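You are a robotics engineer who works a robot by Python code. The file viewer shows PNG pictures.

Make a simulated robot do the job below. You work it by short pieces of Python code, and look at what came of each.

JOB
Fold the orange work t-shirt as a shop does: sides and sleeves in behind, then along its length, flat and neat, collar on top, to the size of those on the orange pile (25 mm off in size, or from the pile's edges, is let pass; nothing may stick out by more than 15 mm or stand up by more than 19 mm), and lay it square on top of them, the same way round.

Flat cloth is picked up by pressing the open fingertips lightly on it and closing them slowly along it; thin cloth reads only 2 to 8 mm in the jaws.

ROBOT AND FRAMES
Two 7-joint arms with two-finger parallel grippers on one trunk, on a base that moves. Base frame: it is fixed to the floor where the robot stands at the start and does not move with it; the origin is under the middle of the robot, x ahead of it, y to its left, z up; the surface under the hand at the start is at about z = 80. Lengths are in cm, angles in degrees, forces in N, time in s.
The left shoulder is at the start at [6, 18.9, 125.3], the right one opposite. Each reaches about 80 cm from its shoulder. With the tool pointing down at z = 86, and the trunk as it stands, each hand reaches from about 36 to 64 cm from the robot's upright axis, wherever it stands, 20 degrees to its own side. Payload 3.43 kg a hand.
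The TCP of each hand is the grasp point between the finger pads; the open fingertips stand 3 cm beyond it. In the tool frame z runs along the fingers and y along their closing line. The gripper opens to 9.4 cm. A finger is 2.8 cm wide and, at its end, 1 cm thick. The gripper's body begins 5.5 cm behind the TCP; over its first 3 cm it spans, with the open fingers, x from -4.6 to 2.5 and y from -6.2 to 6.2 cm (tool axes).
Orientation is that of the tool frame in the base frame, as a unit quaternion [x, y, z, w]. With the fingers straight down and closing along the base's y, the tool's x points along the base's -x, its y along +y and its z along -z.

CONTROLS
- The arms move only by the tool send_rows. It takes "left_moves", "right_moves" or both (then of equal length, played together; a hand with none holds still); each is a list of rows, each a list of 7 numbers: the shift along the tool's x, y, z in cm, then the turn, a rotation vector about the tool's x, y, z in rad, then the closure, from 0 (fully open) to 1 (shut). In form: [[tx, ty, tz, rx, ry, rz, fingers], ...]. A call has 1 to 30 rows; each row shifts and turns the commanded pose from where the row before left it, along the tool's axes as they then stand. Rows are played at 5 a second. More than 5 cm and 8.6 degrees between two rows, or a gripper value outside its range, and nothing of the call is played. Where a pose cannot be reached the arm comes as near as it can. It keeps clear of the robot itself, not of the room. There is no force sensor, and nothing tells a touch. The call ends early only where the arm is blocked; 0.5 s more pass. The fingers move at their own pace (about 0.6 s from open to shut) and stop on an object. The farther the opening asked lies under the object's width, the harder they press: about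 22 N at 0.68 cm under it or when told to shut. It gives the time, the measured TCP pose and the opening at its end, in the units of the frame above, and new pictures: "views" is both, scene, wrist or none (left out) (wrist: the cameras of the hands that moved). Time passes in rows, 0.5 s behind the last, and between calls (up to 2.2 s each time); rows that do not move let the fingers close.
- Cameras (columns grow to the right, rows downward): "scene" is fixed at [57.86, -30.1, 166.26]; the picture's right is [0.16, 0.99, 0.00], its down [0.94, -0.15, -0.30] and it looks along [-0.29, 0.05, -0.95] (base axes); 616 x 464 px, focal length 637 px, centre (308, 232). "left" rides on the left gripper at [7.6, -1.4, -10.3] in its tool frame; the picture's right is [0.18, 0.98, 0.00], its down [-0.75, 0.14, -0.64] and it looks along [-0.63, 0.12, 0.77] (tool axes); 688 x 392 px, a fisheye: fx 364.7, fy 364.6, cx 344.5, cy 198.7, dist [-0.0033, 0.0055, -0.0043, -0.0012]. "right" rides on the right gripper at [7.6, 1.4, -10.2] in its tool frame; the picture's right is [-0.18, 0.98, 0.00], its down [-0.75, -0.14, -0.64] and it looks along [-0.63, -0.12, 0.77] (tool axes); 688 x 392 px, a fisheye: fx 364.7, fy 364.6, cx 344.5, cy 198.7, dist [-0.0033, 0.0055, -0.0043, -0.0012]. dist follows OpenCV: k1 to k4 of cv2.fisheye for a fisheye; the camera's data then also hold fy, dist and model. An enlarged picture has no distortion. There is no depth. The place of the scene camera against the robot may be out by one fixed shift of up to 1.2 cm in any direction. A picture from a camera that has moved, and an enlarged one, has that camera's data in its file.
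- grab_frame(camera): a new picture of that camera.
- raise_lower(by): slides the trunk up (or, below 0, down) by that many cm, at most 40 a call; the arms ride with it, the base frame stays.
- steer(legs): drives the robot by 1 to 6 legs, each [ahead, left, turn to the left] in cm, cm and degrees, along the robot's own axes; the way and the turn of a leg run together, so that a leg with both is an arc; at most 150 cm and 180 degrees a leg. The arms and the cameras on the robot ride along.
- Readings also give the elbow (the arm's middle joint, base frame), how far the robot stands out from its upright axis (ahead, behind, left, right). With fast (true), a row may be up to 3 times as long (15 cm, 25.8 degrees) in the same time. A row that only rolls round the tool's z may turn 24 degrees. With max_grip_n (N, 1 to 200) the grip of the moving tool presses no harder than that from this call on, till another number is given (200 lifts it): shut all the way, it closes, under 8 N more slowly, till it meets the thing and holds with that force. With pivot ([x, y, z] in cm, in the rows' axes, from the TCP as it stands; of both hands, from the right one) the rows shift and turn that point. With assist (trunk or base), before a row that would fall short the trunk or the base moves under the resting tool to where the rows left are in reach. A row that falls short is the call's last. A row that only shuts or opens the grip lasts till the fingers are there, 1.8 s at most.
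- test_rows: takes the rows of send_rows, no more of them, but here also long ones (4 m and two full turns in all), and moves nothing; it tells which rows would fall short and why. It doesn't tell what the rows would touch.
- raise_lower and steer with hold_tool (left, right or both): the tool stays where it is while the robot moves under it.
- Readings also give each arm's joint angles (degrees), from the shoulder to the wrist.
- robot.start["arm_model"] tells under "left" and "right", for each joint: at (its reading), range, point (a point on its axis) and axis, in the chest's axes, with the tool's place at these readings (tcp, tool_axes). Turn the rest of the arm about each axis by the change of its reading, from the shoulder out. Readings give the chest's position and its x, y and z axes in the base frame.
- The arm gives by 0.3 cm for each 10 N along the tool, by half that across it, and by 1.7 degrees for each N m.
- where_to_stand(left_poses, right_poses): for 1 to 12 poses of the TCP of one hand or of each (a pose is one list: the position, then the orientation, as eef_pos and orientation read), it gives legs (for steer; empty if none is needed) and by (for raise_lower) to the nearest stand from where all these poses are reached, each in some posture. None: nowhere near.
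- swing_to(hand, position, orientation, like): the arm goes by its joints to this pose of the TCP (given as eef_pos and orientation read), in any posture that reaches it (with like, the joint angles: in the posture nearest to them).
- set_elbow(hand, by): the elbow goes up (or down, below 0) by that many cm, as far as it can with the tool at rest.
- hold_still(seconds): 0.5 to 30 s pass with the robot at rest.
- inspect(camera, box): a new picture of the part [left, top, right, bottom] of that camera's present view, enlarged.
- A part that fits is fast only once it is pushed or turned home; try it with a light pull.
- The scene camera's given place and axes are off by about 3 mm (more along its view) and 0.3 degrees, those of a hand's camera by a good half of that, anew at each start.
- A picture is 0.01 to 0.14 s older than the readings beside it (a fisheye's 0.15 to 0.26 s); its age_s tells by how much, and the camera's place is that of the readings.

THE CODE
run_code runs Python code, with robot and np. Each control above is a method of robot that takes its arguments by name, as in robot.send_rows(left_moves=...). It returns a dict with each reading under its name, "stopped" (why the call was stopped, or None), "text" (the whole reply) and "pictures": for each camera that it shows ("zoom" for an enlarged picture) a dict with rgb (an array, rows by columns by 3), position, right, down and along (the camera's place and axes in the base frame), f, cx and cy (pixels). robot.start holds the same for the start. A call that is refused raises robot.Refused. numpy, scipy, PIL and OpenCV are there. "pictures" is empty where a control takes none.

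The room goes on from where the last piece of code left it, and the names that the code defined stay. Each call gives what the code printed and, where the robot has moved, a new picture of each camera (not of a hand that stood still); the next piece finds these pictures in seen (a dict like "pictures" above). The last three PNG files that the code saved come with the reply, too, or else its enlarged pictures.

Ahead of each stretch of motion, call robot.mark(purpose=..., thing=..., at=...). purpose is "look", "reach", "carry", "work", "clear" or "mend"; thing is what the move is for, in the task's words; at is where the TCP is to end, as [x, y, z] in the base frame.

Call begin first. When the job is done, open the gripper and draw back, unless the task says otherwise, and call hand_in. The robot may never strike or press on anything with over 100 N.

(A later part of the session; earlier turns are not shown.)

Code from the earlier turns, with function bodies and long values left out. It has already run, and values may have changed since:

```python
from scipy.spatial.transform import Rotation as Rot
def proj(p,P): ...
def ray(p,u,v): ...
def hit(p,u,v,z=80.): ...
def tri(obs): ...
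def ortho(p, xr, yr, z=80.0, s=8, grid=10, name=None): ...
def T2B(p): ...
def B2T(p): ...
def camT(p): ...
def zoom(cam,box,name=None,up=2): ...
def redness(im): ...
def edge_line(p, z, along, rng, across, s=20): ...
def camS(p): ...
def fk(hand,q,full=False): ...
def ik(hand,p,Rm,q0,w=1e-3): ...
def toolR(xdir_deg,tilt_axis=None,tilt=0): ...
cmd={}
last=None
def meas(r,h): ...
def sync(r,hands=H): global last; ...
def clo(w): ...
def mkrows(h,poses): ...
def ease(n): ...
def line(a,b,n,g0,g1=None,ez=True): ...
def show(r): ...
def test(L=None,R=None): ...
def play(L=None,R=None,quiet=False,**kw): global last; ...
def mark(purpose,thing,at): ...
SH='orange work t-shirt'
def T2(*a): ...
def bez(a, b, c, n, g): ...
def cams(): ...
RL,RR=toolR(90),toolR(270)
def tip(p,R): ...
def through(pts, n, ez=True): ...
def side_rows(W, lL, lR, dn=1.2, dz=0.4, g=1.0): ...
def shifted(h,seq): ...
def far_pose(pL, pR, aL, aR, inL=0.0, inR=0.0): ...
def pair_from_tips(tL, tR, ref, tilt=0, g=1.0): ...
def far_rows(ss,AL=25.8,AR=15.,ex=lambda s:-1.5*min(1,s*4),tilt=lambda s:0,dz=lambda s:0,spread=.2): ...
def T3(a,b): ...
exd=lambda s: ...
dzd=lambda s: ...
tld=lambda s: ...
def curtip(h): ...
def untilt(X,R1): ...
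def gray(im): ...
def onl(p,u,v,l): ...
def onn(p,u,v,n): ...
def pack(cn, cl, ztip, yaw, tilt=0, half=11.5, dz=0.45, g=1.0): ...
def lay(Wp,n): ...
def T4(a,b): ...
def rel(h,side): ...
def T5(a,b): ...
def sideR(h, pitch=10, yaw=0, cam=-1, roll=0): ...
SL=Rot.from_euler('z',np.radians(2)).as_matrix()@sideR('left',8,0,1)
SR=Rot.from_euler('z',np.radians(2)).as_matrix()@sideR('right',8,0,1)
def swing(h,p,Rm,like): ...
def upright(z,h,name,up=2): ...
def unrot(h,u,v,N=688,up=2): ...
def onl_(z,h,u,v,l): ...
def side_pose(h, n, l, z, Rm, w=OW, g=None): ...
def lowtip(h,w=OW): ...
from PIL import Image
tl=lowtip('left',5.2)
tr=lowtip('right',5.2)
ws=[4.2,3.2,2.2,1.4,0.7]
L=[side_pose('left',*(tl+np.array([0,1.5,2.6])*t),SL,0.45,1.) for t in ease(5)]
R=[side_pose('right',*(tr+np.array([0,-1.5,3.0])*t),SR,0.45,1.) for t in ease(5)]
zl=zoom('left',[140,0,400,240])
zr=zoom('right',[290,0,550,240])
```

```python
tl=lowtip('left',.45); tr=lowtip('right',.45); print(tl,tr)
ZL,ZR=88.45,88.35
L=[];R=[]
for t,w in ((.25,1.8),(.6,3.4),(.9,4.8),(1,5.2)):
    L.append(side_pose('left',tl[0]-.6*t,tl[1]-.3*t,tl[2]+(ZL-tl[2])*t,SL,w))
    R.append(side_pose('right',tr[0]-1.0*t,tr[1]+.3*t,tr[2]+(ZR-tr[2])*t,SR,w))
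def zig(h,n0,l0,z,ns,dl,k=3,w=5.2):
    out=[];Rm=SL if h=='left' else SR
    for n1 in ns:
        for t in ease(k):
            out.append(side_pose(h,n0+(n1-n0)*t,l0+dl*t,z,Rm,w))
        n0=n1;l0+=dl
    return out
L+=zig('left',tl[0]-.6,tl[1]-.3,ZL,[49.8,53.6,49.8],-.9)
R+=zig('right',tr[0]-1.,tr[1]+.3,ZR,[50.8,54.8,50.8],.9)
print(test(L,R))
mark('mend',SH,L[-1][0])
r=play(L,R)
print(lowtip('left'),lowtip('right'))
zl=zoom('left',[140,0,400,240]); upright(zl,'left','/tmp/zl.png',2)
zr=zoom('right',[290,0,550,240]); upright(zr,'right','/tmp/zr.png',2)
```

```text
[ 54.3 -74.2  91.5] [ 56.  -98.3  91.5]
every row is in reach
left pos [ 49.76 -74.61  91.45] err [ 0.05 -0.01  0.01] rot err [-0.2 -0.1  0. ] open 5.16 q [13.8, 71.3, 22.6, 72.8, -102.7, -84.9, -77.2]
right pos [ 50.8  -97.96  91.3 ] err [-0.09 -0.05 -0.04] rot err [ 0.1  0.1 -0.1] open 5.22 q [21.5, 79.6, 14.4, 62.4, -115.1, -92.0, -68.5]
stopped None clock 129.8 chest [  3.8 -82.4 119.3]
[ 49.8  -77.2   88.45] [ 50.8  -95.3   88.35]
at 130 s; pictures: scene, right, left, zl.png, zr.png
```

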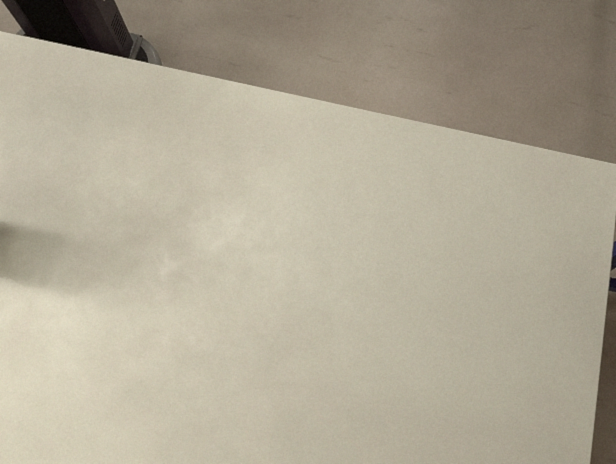

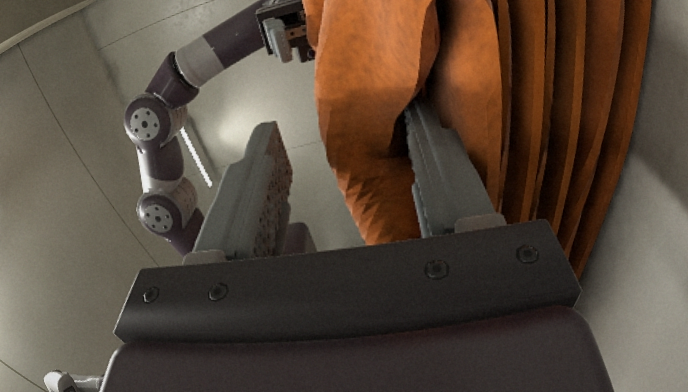

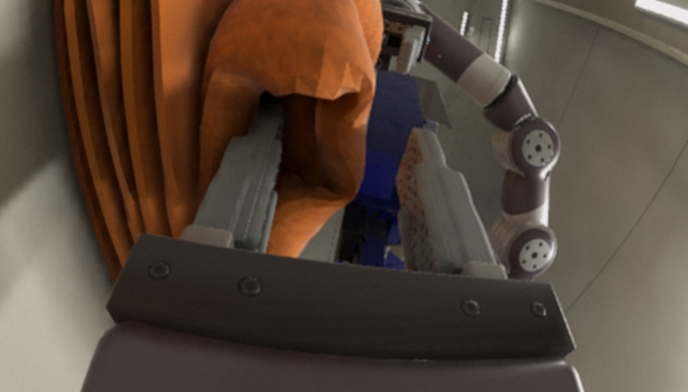

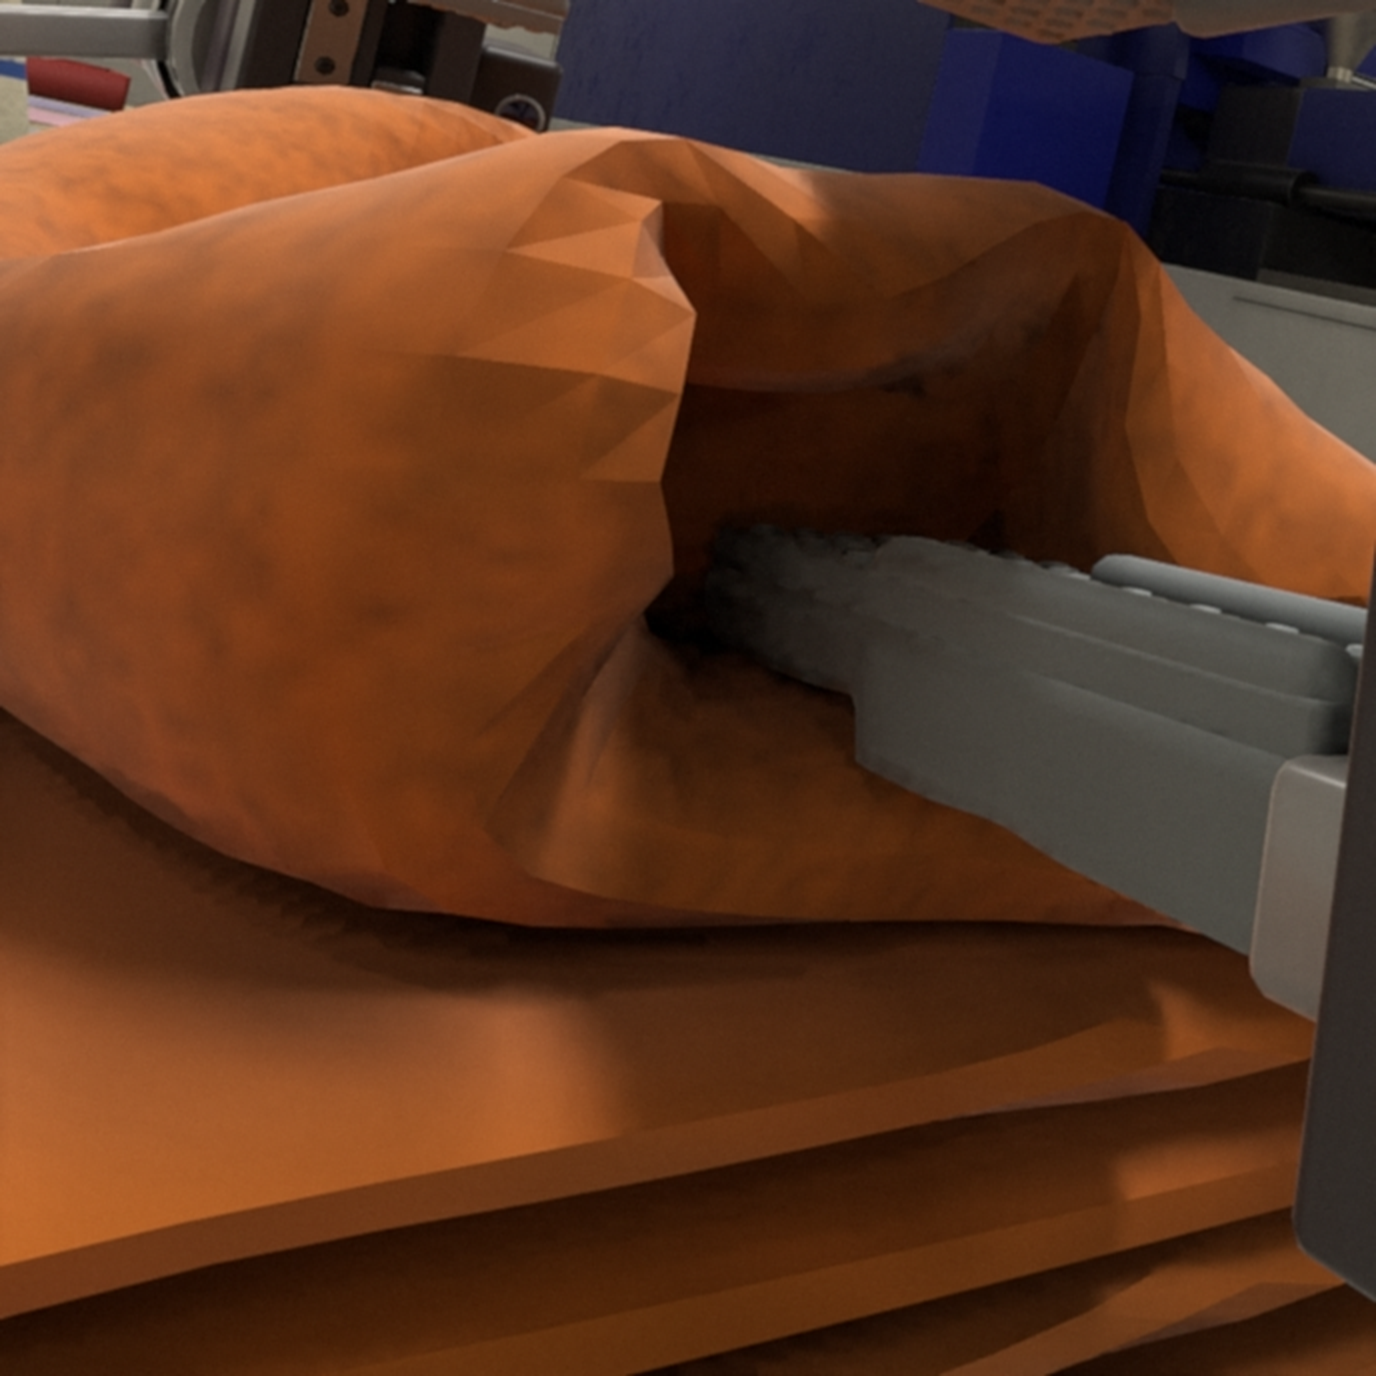

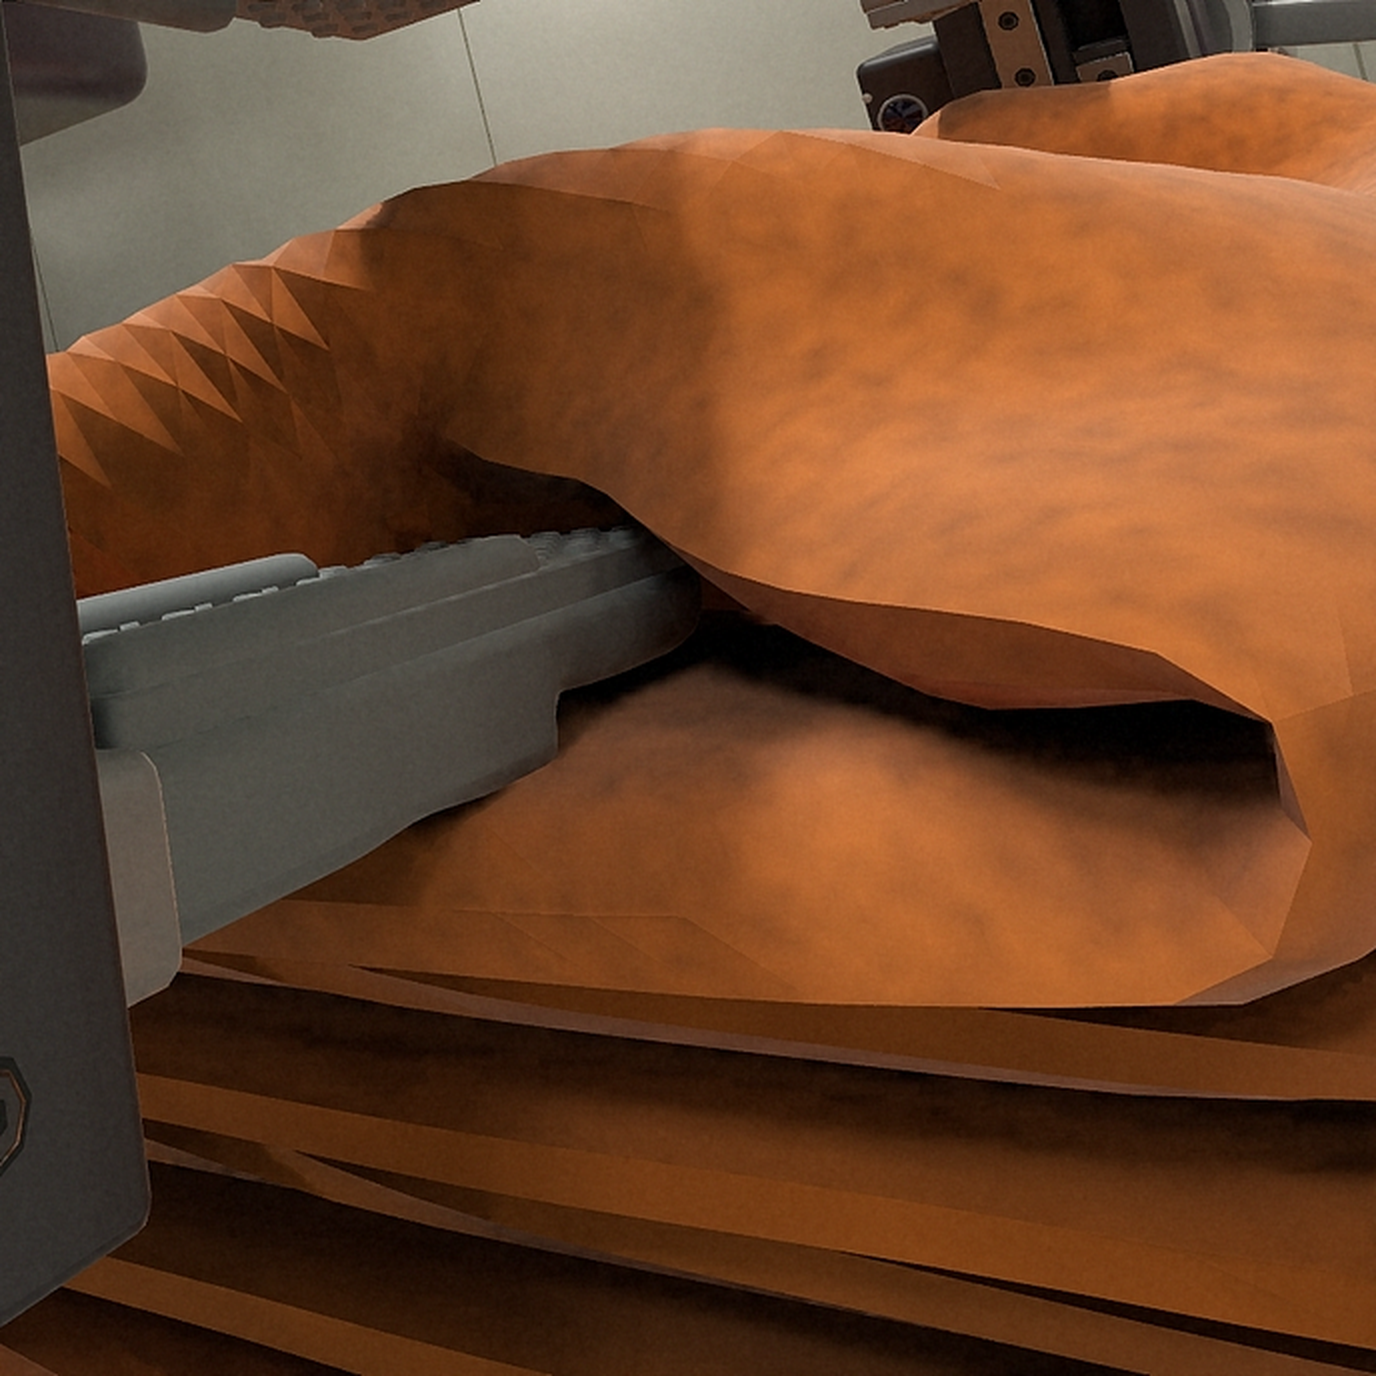

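```python
print(robot.start['arm_model']['left'])
def Rz(a): return Rot.from_euler('z',np.radians(a)).as_matrix()
def pairP(cn,cl,z,yaw,pitch,half=12.,g=1.,tw=0):
    # pinch pair; pitch 8 = side grip, 90 = straight down; tw: extra turn of each hand about its own axis (cameras outward)
    M=Rz(yaw); d=M@np.array([0,half,0]); c=np.array([cn,cl,z])
    A=M@sideR('left',pitch,0,1)@Rz(-tw); B=M@sideR('right',pitch,0,1)@Rz(tw)
    return (*tip(c+d,A),g),(*tip(c-d,B),g)
print(sideR('left',8,0,1).round(2), SL.round(2))
print(pairP(0,0,0,0,89.9,tw=90)[0][1].round(2),RL.round(2))
```

```text
{'at': [-45.09, 23.21, 18.05, 119.56, -0.33, 19.51, 45.4], 'range': [[-129.0, 129.0], [-18.0, 155.0], [-26.0, 95.0], [2.0, 147.0], [-164.0, 164.0], [-115.0, 55.0], [-172.0, 172.0]], 'point': [[5.91, 19.02, -9.98], [5.9, 19.03, 0.02], [10.31, 14.62, 14.62], [19.53, 5.37, 24.29], [23.86, 1.03, 17.26], [28.14, -3.27, -0.1], [28.12, -3.24, -7.1]], 'axis': [[-0.0008, 0.0012, 1.0], [0.7082, 0.706, -0.0003], [0.7082, 0.706, -0.0003], [0.7082, 0.706, -0.0003], [-0.2327, 0.2338, 0.944], [0.712, 0.7022, 0.0016], [0.002, -0.0043, 1.0]], 'slides': [False, False, False, False, False, False, False], 'tcp': [28.09, -3.19, -20.6], 'tool_axes': [[-1.0, 0.0, 0.002], [0.0, 1.0, 0.0043], [-0.002, 0.0043, -1.0]]}
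[[ 1.    0.    0.  ]
 [ 0.   -0.14 -0.99]
 [ 0.    0.99 -0.14]] [[ 1.    0.    0.03]
 [ 0.03 -0.14 -0.99]
 [ 0.    0.99 -0.14]]
[[ 0.  1.  0.]
 [ 1. -0. -0.]
 [-0.  0. -1.]] [[ 0.  1.  0.]
 [ 1. -0.  0.]
 [ 0.  0. -1.]]
at 130 s; pictures: none, as the robot has not moved
```

```python
def chain(Ws,sh=(0,0,0)):
    LR=[pairP(w[0]-sh[0],w[1]-sh[1],w[2]-sh[2],w[3],w[4],half=w[5],tw=w[6]) for w in Ws]
    return [a for a,b in LR],[b for a,b in LR]
# trunk +14 after the first lift
for twf in (0,90):
  for pf in (60,80,89):
    Ws=[[50.3,-86.3,92,2,8,10.5,0],[46,-86,102,2,25,12,0],[42,-84,113,2,50,12,twf*.5],[42,-83,115,-20,pf,12,twf*.8],[43,-84,113,-55,pf,12,twf],[46,-90,112,-90,pf,12,twf],[48,-100,110,-90,pf,12,twf],[48,-88,96,-90,pf,12,twf],[48,-74,82,-90,pf,12,twf],[48,-62,70,-90,pf,12,twf]]
    L,R=chain(Ws); print(twf,pf,test(L,R)[:600]); print()
```

```text
0 60 left hand would fall short: row 6, 7, 8, 9, 10 (row 6: joint 6 at its end (1 is at the shoulder); short by 8.9 cm and 21.0 degrees; no clear posture reaches the last pose from here; it does with the base 20.0 cm ahead and 0.0 to the left; with assist the robot looks for a place from which the rows are in reach)
right hand would fall short: row 5, 6, 7, 8, 9, 10 (row 5: joint 2, 4 at its end (1 is at the shoulder); short by 2.1 cm and 10.0 degrees; the last pose is in reach with the trunk moved by -15.0 cm; with assist the robot looks for a place from which the rows are in reach)

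0 80 left hand would fall short: row 4, 5, 6, 7, 8, 9, 10 (row 4: joint 3, 5 at its end (1 is at the shoulder); short by 0.6 cm and 5.0 degrees; no clear posture reaches the last pose from here; it does with the base 10.0 cm ahead and 0.0 to the left; it does with the tool turned by [-12.0, -28.0, 0.0] degrees about the base axes; with assist the robot looks for a place from which the rows are in reach)
right hand would fall short: row 4, 5, 6, 7, 8, 9 (row 4: joint 5 at its end (1 is at the shoulder); short by 0.6 cm and 4.0 degrees; another posture of the arm reaches the last pose; with assist th

0 89 left hand would fall short: row 4, 5, 6, 7, 8, 9, 10 (row 4: joint 3, 5 at its end (1 is at the shoulder); short by 1.6 cm and 13.0 degrees; another posture of the arm reaches the last pose; with assist the robot looks for a place from which the rows are in reach)
right hand would fall short: row 4, 5, 6, 7, 8, 9, 10 (row 4: joint 3, 5 at its end (1 is at the shoulder); short by 1.7 cm and 12.0 degrees; another posture of the arm reaches the last pose; with assist the robot looks for a place from which the rows are in reach)

90 60 left hand would fall short: row 6, 7, 8, 9, 10 (row 6: joint 6 at its end (1 is at the shoulder); short by 8.9 cm and 21.0 degrees; no clear posture reaches the last pose from here; it does with the base 21.2 cm ahead and 21.2 to the left; with assist the robot looks for a place from which the rows are in reach)
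right hand would fall short: row 5, 6, 7, 8, 9, 10 (row 5: joint 2, 4 at its end (1 is at the shoulder); short by 2.2 cm and 16.0 degrees; the last pose is in reach with the trunk moved by -20.0 cm; with assist the robot looks for a place from which the rows are in reach)

90 80 left hand would fall short: row 4, 5, 6, 7, 8, 9, 10 (row 4: joint 3, 5 at its end (1 is at the shoulder); short by 0.5 cm and 4.0 degrees; no clear posture reaches the last pose from here; it does with the base 7.1 cm ahead and -7.1 to the left; it does with the tool turned by [11.0, -28.0, -4.0] degrees about the base axes; with assist the robot looks for a place from which the rows are in reach)
right hand would fall short: row 4, 5, 6, 7, 8, 9, 10 (row 4: joint 5 at its end (1 is at the shoulder); short by 0.6 cm and 5.0 degrees; another posture of the arm reaches the last pose; with assis

90 89 left hand would fall short: row 4, 5, 6, 7, 8, 9, 10 (row 4: joint 3, 5 at its end (1 is at the shoulder); short by 1.6 cm and 12.0 degrees; no clear posture reaches the last pose from here; it does with the base 7.1 cm ahead and 7.1 to the left; it does with the tool turned by [6.0, -14.0, 0.0] degrees about the base axes; with assist the robot looks for a place from which the rows are in reach)
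right hand would fall short: row 4, 5, 6, 7, 8, 9, 10 (row 4: joint 3, 5 at its end (1 is at the shoulder); short by 1.6 cm and 17.0 degrees; another posture of the arm reaches the last pose; with ass
at 130 s; pictures: scene
```

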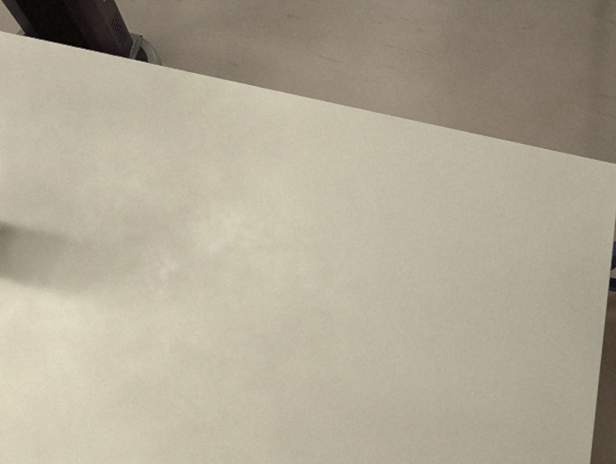

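```python
qL0=np.array(last['left_joint angles']); qR0=np.array(last['right_joint angles'])
chest=B2T(last['chest position']); print(chest)
print(fk('left',qL0)[0]+chest, cmd['left'][0])
tgt=pack(44,-84,112,0,tilt=-15,half=12,dz=0)
qL1,e1=ik('left',tgt[0][0]-chest,tgt[0][1],np.array([-10,25,43,98,0,0,-77.]))
qR1,e2=ik('right',tgt[1][0]-chest,tgt[1][1],np.array([0,23,44,96,0,0,-92.]))
print(qL1.round(),e1,qR1.round(),e2)
for t in np.linspace(0,1,6):
    for h,a,b in (('left',qL0,qL1),('right',qR0,qR1)):
        p,Rm=fk(h,a+(b-a)*t); print(round(t,1),h,(p+chest+3*Rm[:,2]).round(1),'z',Rm[:,2].round(2),'x',Rm[:,0].round(2))
```

```text
[  3.81757761 -82.42209777 119.34      ]
[ 49.73847869 -74.10607601  91.61334921] [ 49.70894881 -74.59263516  91.44221628]
[-17.  -7.  26. 111.  -7.  37. -68.] 0.00018582143636963977 [-10. -10.  28. 111.  -4.  36. -76.] 0.00021688207770499213
0.0 left [ 49.9 -77.1  91.2] z [ 0.04 -0.99 -0.14] x [1.   0.04 0.01]
0.0 right [ 50.8 -94.5  91.1] z [-0.04  0.99 -0.14] x [1.   0.04 0.  ]
0.2 left [ 60.4 -77.1  94. ] z [ 0.38 -0.82 -0.42] x [0.92 0.36 0.13]
0.2 right [ 63.6 -93.5  95.9] z [ 0.39  0.84 -0.37] x [ 0.92 -0.34  0.19]
0.4 left [ 66.1 -74.5  99.5] z [ 0.62 -0.52 -0.59] x [0.74 0.64 0.21]
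0.4 right [ 70.4 -95.9 102.7] z [ 0.69  0.52 -0.5 ] x [ 0.7  -0.65  0.3 ]
0.6 left [ 64.8 -71.4 105.2] z [ 0.68 -0.2  -0.71] x [0.48 0.85 0.21]
0.6 right [ 68.7 -99.1 108.3] z [ 0.76  0.16 -0.63] x [ 0.42 -0.86  0.29]
0.8 left [ 56.9 -70.1 109.3] z [ 0.54 -0.01 -0.84] x [0.22 0.97 0.13]
0.8 right [ 59.  -99.7 111. ] z [ 0.59 -0.04 -0.81] x [ 0.17 -0.97  0.18]
1.0 left [ 44. -72. 112.] z [ 0.26 -0.   -0.97] x [ 0.  1. -0.]
1.0 right [ 44. -96. 112.] z [ 0.26  0.   -0.97] x [-0. -1.  0.]
at 130 s; pictures: none, as the robot has not moved
```

```python
tgt=pack(46,-86,108,0,tilt=-15,half=12,dz=0)
qL1,e1=ik('left',tgt[0][0]-chest,tgt[0][1],np.array([-10,25,43,98,0,0,-77.]))
qR1,e2=ik('right',tgt[1][0]-chest,tgt[1][1],np.array([0,23,44,96,0,0,-92.]))
def orient(h,t):
    a,b=(qL0,qL1) if h=='left' else (qR0,qR1)
    Rm=fk(h,a+(b-a)*t)[1]; R0=fk(h,a)[1]; S=SL if h=='left' else SR
    c=Rot.from_matrix(S@R0.T).as_rotvec()*(1-t)
    return Rot.from_rotvec(c).as_matrix()@Rm
tl=lowtip('left'); tr=lowtip('right')
def liftpath(ts):
    L=[];R=[]
    for t in ts:
        s=min(1,t*4); bump=np.sin(np.pi*t)
        pl=np.array([tl[0]+(46-tl[0])*t+5*bump, tl[1]+(-74.3-tl[1])*s, 88.7+(108-88.7)*t**.8])
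        pr=np.array([tr[0]+(46-tr[0])*t+5*bump, tr[1]+(-98.2-tr[1])*s, 88.6+(108-88.6)*t**.8])
        L.append((*tip(pl,orient('left',t)),1.)); R.append((*tip(pr,orient('right',t)),1.))
    return L,R
L,R=liftpath(np.linspace(0,1,11)[1:])
up=20
for w in ([44,-84,128,-30,-8],[43,-86,128,-60,-3],[44,-92,127,-90,0],[44,-101,124,-90,0],[44,-88,111,-90,0],[44,-75,98,-90,0],[44,-63,86,-90,0]):
    a,b=pack(w[0],w[1],w[2]-up,w[3],tilt=w[4],half=12,dz=0); L.append(a);R.append(b)
print(test(L,R))
```

```text
left hand would fall short: row 9, 10, 11, 12, 13, 14, 15, 16, 17 (row 9: joint 7 at its end (1 is at the shoulder); short by 1.4 cm and 7.0 degrees; no clear posture reaches the last pose from here; it does with the base 10.0 cm ahead and 0.0 to the left; it does with the tool turned by [6.0, -14.0, 0.0] degrees about the base axes; with assist the robot looks for a place from which the rows are in reach)
right hand would fall short: row 9, 10, 11, 12, 13, 14, 15, 16, 17 (row 9: the arm can't take that pose from this posture; short by 0.9 cm and 5.0 degrees; another posture of the arm reaches the last pose; with assist the robot looks for a place from which the rows are in reach)
at 130 s; pictures: scene
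```

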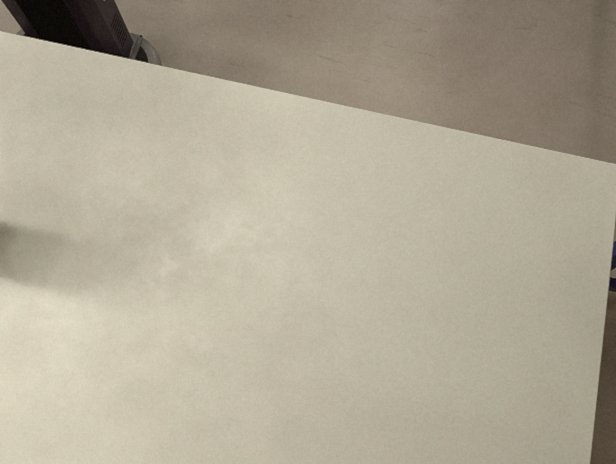

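```python
sm=lambda x:(lambda u:u*u*(3-2*u))(float(np.clip(x,0,1)))
def planeaz(h,p,ch):
    s=ch[:2]+np.array([5.9,19.0 if h=='left' else -19.0]); d=np.array(p[:2])-s; return np.degrees(np.arctan2(d[1],d[0]))
def orient2(h,t,p,ch):
    az=planeaz(h,p,ch); end=az+(90 if h=='left' else -90)
    psi=2+(end-2)*np.sin(np.pi/2*min(1,t/.52)); pitch=8+74*float(np.interp(t,[0,.25,.45,1],[0,.03,.15,1]))
    return Rz(psi)@sideR(h,pitch,0,1)
def liftpath(ts,dz=0):
    L=[];R=[]
    for t in ts:
        s=min(1,t*4); bump=np.sin(np.pi*t)
        pl=np.array([tl[0]+(46-tl[0])*t+3*bump, tl[1]+(-74.5-tl[1])*s, 88.7+(107-88.7)*t])
        pr=np.array([tr[0]+(46-tr[0])*t+3*bump, tr[1]+(-98.0-tr[1])*s, 88.6+(107-88.6)*t])
        L.append((*tip(pl+[0,0,dz],orient2('left',t,pl,chest)),1.)); R.append((*tip(pr+[0,0,dz],orient2('right',t,pr,chest)),1.))
    return L,R
L,R=liftpath(np.linspace(0,1,21)[1:])
up=20
for w in ([44,-84,128,-30,-4],[43,-86,128,-60,0],[44,-92,127,-90,0],[44,-101,124,-90,0],[44,-88,111,-90,0],[44,-75,98,-90,0],[44,-63,86,-90,0]):
    a,b=pack(w[0],w[1],w[2]-up,w[3],tilt=w[4],half=12,dz=0); L.append(a);R.append(b)
print(test(L,R))
```

```text
left hand would fall short: row 22, 23, 24, 25, 27 (row 22: joint 3, 6 at its end (1 is at the shoulder); short by 1.1 cm and 4.0 degrees; no clear posture reaches the last pose from here; it does with the base 10.0 cm ahead and 0.0 to the left; it does with the tool turned by [6.0, -14.0, 0.0] degrees about the base axes; with assist the robot looks for a place from which the rows are in reach)
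right hand would fall short: row 27 (row 27: the arm would meet the other arm; short by 15.9 cm and 0.0 degrees; another posture of the arm reaches the last pose; with assist the robot looks for a place from which the rows are in reach)
at 130 s; pictures: scene
```

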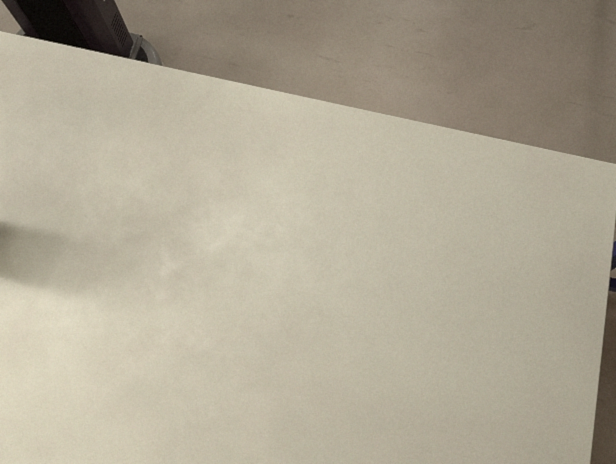

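```python
def Ry(a): return Rot.from_euler('y',np.radians(a)).as_matrix()
def pack2(cn,cl,z,yaw,tL=0,tR=0,half=11.8,g=1.,dz=.0):
    # tL,tR: lean about l after the yaw (below 0: fingers point away from the robot)
    M=Rz(yaw); d=M@np.array([0,half,0]); c=np.array([cn,cl,z])
    return (*tip(c+d-[0,0,dz/2],Ry(tL)@M@RL),g),(*tip(c-d+[0,0,dz/2],Ry(tR)@M@RR),g)
for cn in (44,47):
  for lo,hi in ((-20,10),(-24,14)):
    L,R=liftpath(np.linspace(0,1,21)[1:])
    cl0=-82.4
    for w in ([cn,cl0-5,128,-30,-16,-4],[cn,cl0-11,128,-60,-25,0],[cn,cl0+lo,126,-90,-32,0],[cn,cl0+lo+(hi-lo)*.25,116,-90,-25,0],[cn,cl0+lo+(hi-lo)*.5,106,-90,-20,0],[cn,cl0+lo+(hi-lo)*.75,96,-90,-18,0],[cn,cl0+hi,86,-90,-18,0]):
        a,b=pack2(w[0],w[1],w[2]-20,*w[3:]); L.append(a);R.append(b)
    print(cn,lo,hi,test(L,R)[:900]);print()
```

```text
44 -20 10 left hand would fall short: row 26 (row 26: the arm would meet the other arm; short by 5.3 cm and 1.0 degrees; another posture of the arm reaches the last pose; with assist the robot looks for a place from which the rows are in reach)

44 -24 14 every row is in reach

47 -20 10 right hand would fall short: row 25 (row 25: the arm would meet the other arm; short by 2.5 cm and 0.0 degrees; another posture of the arm reaches the last pose; with assist the robot looks for a place from which the rows are in reach)

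47 -24 14 right hand would fall short: row 25 (row 25: the arm would meet the other arm; short by 2.7 cm and 0.0 degrees; another posture of the arm reaches the last pose; with assist the robot looks for a place from which the rows are in reach)
at 130 s; pictures: scene
```

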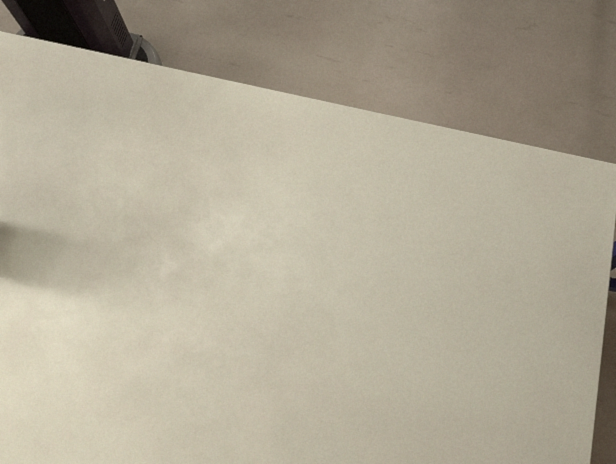

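```python
tl=lowtip('left',5.2); tr=lowtip('right',5.2)
ws=[4.0,2.8,1.7,0.8]
L=[side_pose('left',*tl,SL,w) for w in ws]+[side_pose('left',*tl,SL,0.45,1.)]*2
R=[side_pose('right',*tr,SR,w) for w in ws]+[side_pose('right',*tr,SR,0.45,1.)]*2
mark('mend',SH+': take it back to refold it',L[-1][0])
r=play(L,R)
zl=zoom('left',[140,0,400,240]); upright(zl,'left','/tmp/zl.png',1)
zr=zoom('right',[290,0,550,240]); upright(zr,'right','/tmp/zr.png',1)
```

```text
left pos [ 49.72 -74.23  89.08] err [ 0.02  0.03 -0.01] rot err [-0.2 -0.3 -0.2] open 0.63 q [14.4, 76.2, 21.8, 68.5, -103.4, -85.2, -77.2]
right pos [ 50.88 -98.29  88.94] err [-0.02 -0.06 -0.05] rot err [0.2 0.  0.3] open 0.42 q [21.7, 85.3, 12.8, 57.1, -115.5, -92.8, -67.7]
stopped None clock 131.2 chest [  3.8 -82.4 119.3]
at 132 s; pictures: scene, right, left, zl.png, zr.png
```

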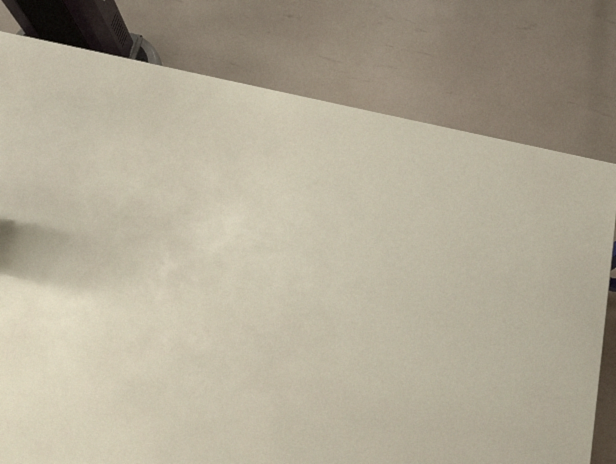

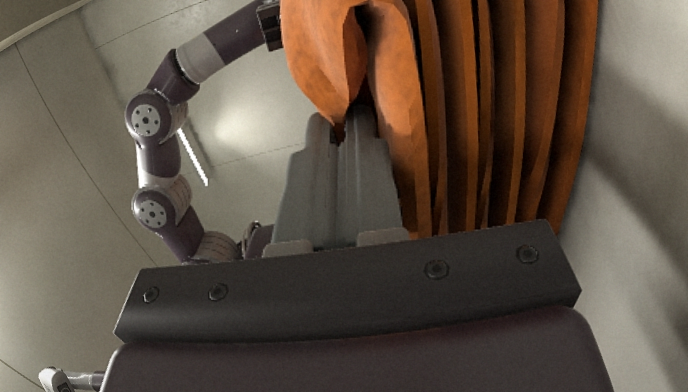

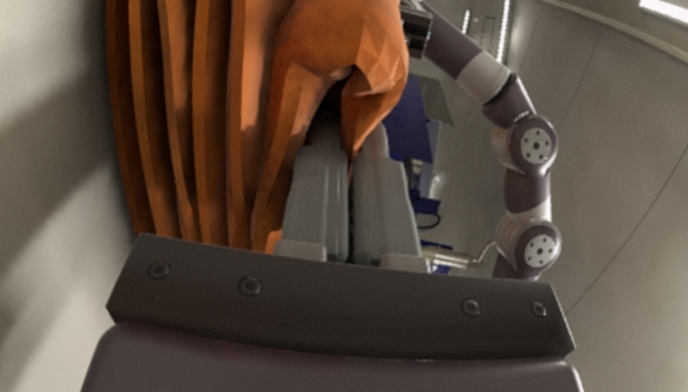

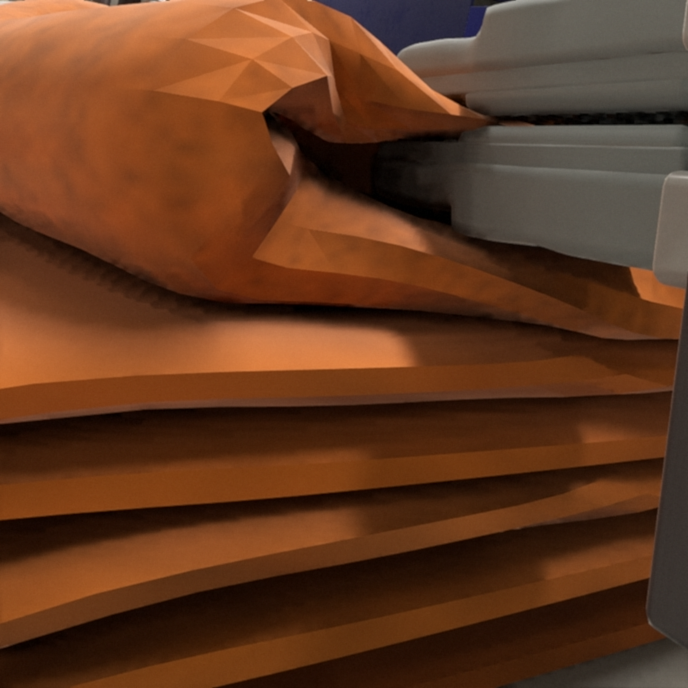

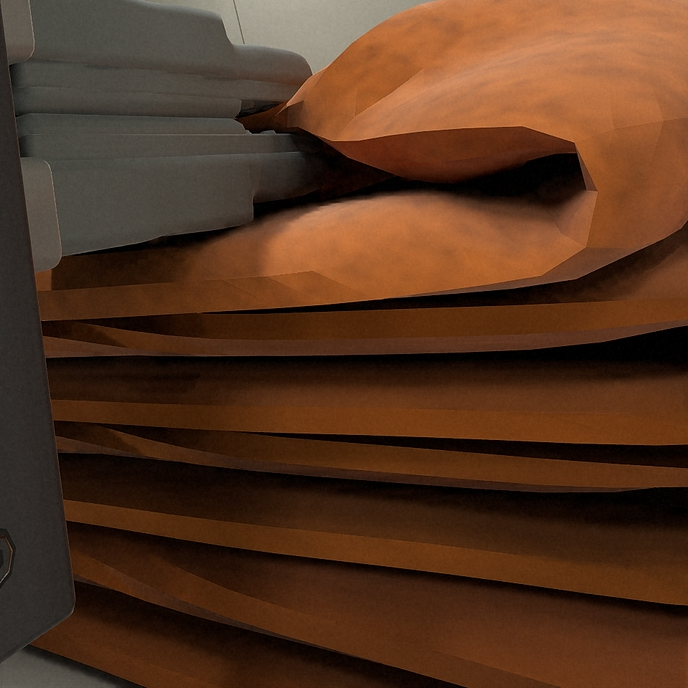

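```python
a0,b0=curtip('left'),curtip('right'); print(a0,b0)
def liftpath(ts):
    L=[];R=[]
    for t in ts:
        s=sm(t*3); bump=np.sin(np.pi*t); zz=t**.8
        pl=np.array([a0[0]+(45-a0[0])*t+3*bump, a0[1]+(-75.2-a0[1])*s, a0[2]+(107-a0[2])*zz])
        pr=np.array([b0[0]+(45-b0[0])*t+3*bump, b0[1]+(-97.2-b0[1])*s, b0[2]+(107-b0[2])*zz])
        t2=max(0,(t-.06)/.94)
        L.append((*tip(pl,orient2('left',t2,pl,chest)),1.)); R.append((*tip(pr,orient2('right',t2,pr,chest)),1.))
    return L,R
def resample(f,n,rot=8.0,pos=3.5):
    ts=np.linspace(0,1,400); XS=f(ts); c=[0]
    for i in range(1,len(ts)):
        c.append(c[-1]+max(max(np.degrees(Rot.from_matrix(X[i-1][1].T@X[i][1]).magnitude())/rot,np.linalg.norm(X[i][0]-X[i-1][0])/pos) for X in XS if X))
    c=np.array(c); w=np.ones(n); w[[0,-1]]=.4; w[[1,-2]]=.75; u=np.cumsum(w)/w.sum()
    print('rows needed',round(c[-1]+1.7,1))
    return f(np.interp(u*c[-1],c,ts))
L,R=resample(liftpath,25)
t=test(L,R);print(t)
if t.startswith('every'):
    mark('mend',SH+': take it back to refold it',R[-1][0])
    r=play(L,R)
```

```text
[ 49.80109284 -77.23129487  88.67281032] [ 50.79890716 -95.26870513  88.57281032]
rows needed 20.9
every row is in reach
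left pos [ 44.57 -75.04 109.85] err [-0.03  0.02 -0.12] rot err [-0.5 -0.1  0.4] open 0.63 q [-17.5, 17.8, 1.8, 120.1, 0.8, 31.8, -90.6]
right pos [ 44.48 -97.15 109.93] err [-0.11  0.1  -0.04] rot err [ 0.5 -0.2 -0.2] open 0.42 q [-7.1, 13.0, 7.1, 120.2, 0.9, 31.3, -90.7]
stopped None clock 137.5 chest [  3.7 -82.4 119.7]
at 138 s; pictures: scene, right, left
```

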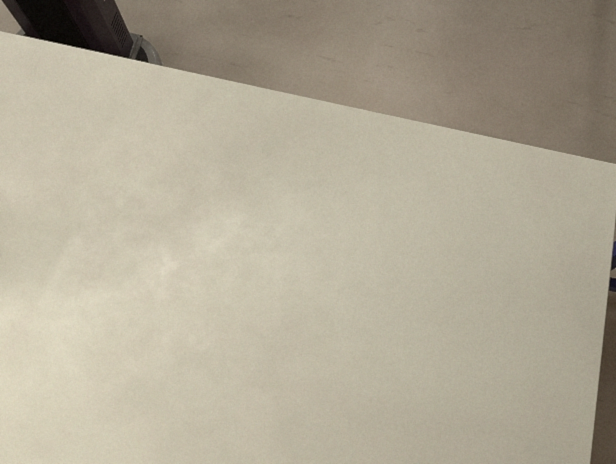

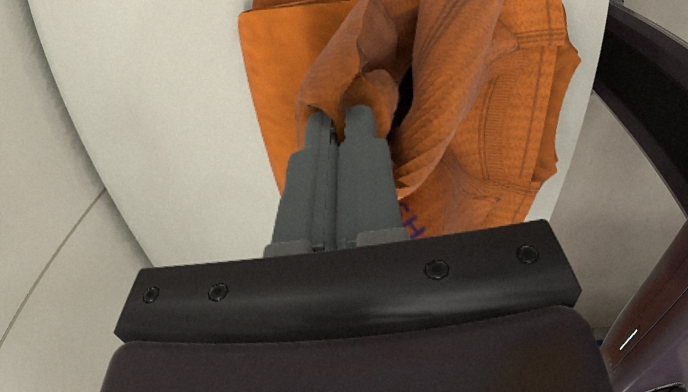

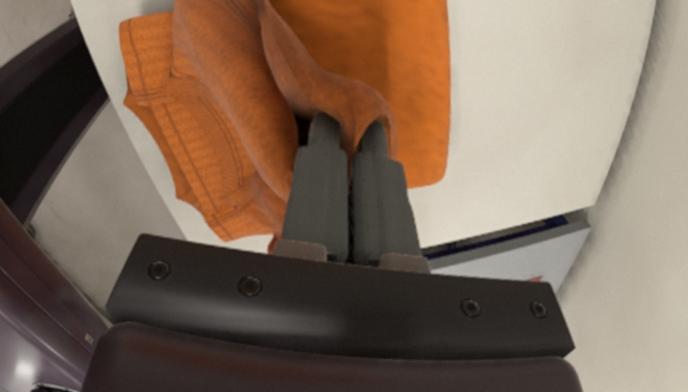

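```python
mark('mend',SH+': take it back to refold it',cmd['right'][0]+[0,0,21])
r=robot.raise_lower(by=21); sync(r); show(r)
chest=B2T(r['chest position'])
zl=zoom('left',[140,0,520,220],'/tmp/zl.png',1); zr=zoom('right',[170,0,550,220],'/tmp/zr.png',1)
c0=(curtip('left')+curtip('right'))/2; print(c0)
cl0=chest[1]
def turnpath(ts,yawe=-80):
    L=[];R=[]
    for t in ts:
        a,b=pack2(c0[0]+(43-c0[0])*t,c0[1]+(cl0-22-c0[1])*t*t,c0[2]+1.5*np.sin(np.pi*t)-1*t,yawe*t,-8-24*t,-8*(1-t),half=11)
        k=1-sm(t*2.5)
        out=[]
        for h,X in (('left',a),('right',b)):
            X0=pack2(*c0,0,-8,-8,half=11)[0 if h=='left' else 1]
            Rc=Rot.from_rotvec(Rot.from_matrix(cmd[h][1]@X0[1].T).as_rotvec()*k).as_matrix()@X[1]
            out.append((*tip(X[0]+3*X[1][:,2],Rc),1.))
        L.append(out[0]);R.append(out[1])
    return L,R
L,R=resample(turnpath,16)
print(test(L,R))
for cn in (43,45):
    L2,R2=turnpath([.3,.6,1])
    lo,hi=-22,14
    for s,tl_ in ((.25,-20),(.5,-10),(.75,-5),(1,-5)):
        a,b=pack2(cn,cl0+lo+(hi-lo)*s,126-40*s,-80,tl_,0,half=11);L2.append(a);R2.append(b)
    print(cn,test(L2,R2))
```

```text
left pos [ 44.64 -75.04 130.83] err [0. 0. 0.] rot err [0. 0. 0.] open 0.63 q [-17.5, 17.8, 1.9, 120.2, 0.6, 31.6, -90.6]
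right pos [ 44.53 -97.25 130.87] err [0. 0. 0.] rot err [0. 0. 0.] open 0.42 q [-6.9, 13.5, 6.5, 120.7, 0.8, 30.9, -90.9]
stopped None clock 141.1 chest [  3.7 -82.4 140.8]
[ 45.00946867 -86.18744429 127.8819841 ]
rows needed 13.6
every row is in reach
43 every row is in reach
45 every row is in reach
at 142 s; pictures: scene, right, left, zl.png, zr.png
```

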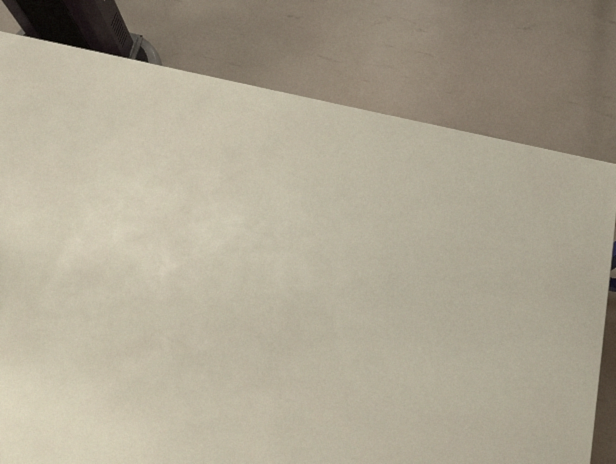

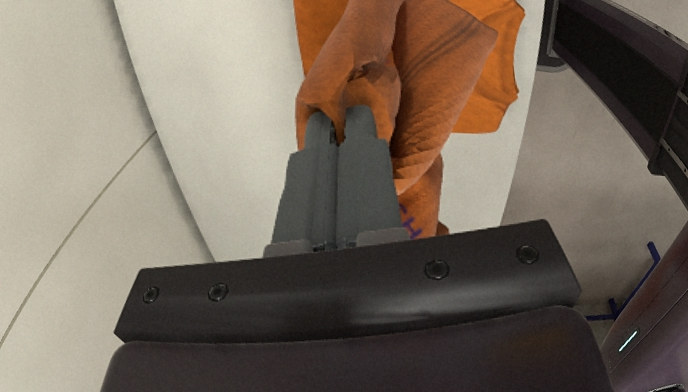

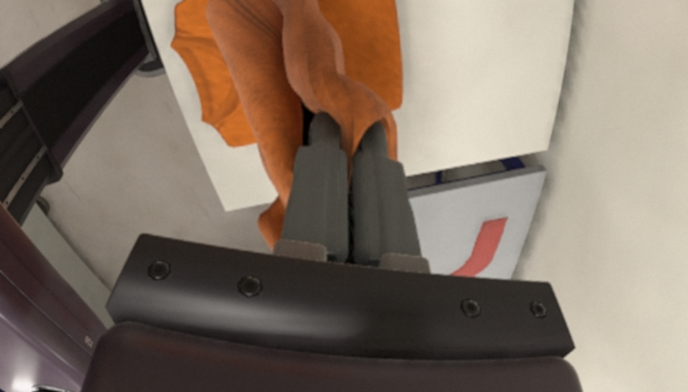

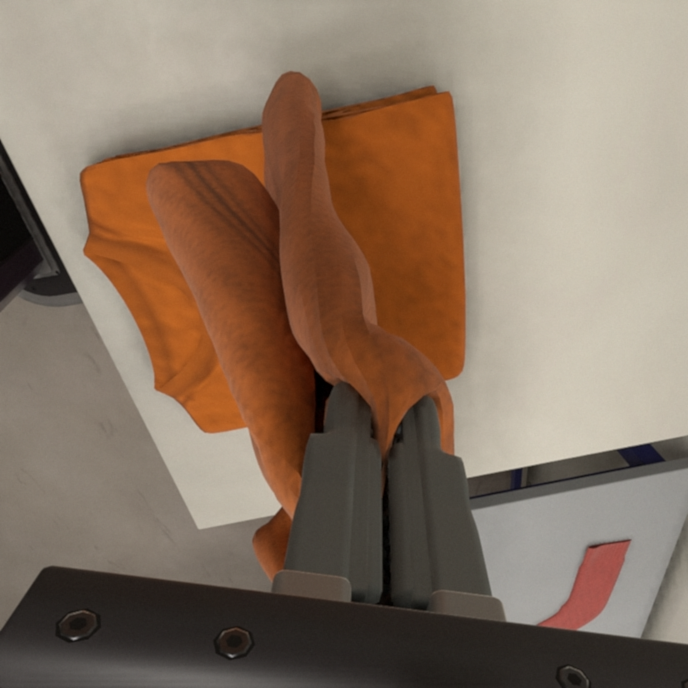

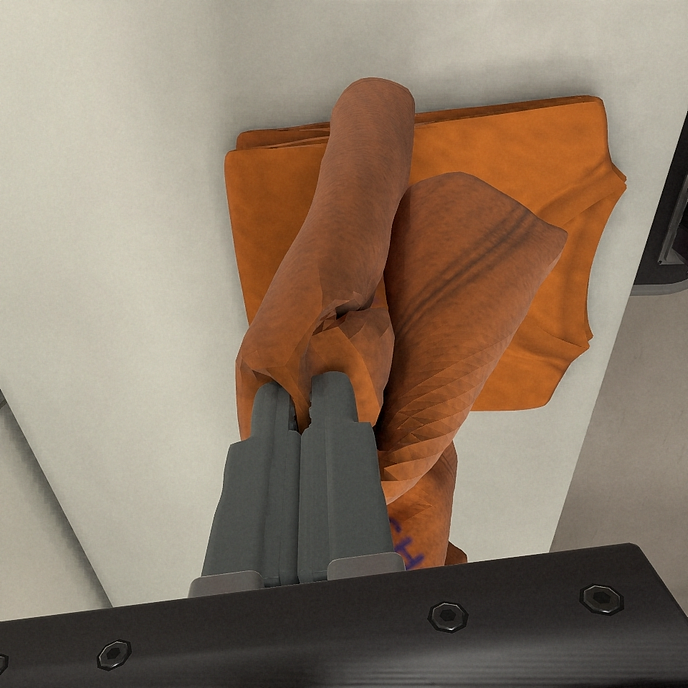

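```python
L,R=resample(lambda ts:turnpath(ts,-84),16)
t=test(L,R);print(t)
if t.startswith('every'):
    mark('mend',SH+': take it back to refold it',[29,1,89])
    r=play(L,R)
    if not r['stopped']:
        r=robot.steer(legs=[[-5.5,69,0.4]]); sync(r); show(r); print(r['robot x, y, heading'])
        chest=B2T(r['chest position']); print(curtip('left'),curtip('right'))
        zs=robot.inspect(camera='scene',box=[0,0,400,300])['pictures']['zoom']; Image.fromarray(zs['rgb']).resize((1232,928),Image.LANCZOS).save('/tmp/zs.png')
```

```text
rows needed 14.0
every row is in reach
left pos [  52.06 -103.37  129.34] err [-0.29 -0.11 -0.09] rot err [0.5 0.4 0. ] open 0.63 q [-51.1, 50.4, -2.7, 76.2, -38.2, 42.2, -96.8]
right pos [  32.11 -105.75  129.97] err [ 0.05 -0.19  0.09] rot err [-0.6 -0.   0. ] open 0.42 q [9.6, -1.3, 11.0, 138.5, -1.1, 31.6, -15.4]
stopped None clock 146.6 chest [  3.7 -82.6 140.8]
left pos [ 47.3  -33.84 129.28] err [0. 0. 0.] rot err [0. 0. 0.] open 0.63 q [-51.2, 50.5, -2.8, 76.0, -38.1, 42.3, -96.9]
right pos [ 27.36 -36.21 130.01] err [0. 0. 0.] rot err [0. 0. 0.] open 0.42 q [9.8, -1.3, 10.9, 138.4, -1.0, 31.8, -15.6]
stopped None clock 150.7 chest [ -1.1 -13.  140.8]
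[-6.24, -11.29, -23.1]
[ 48.8685466  -33.81332346 126.724426  ] [ 27.35960965 -36.22537904 127.01005397]
at 151 s; pictures: scene, right, left, zs.png
```

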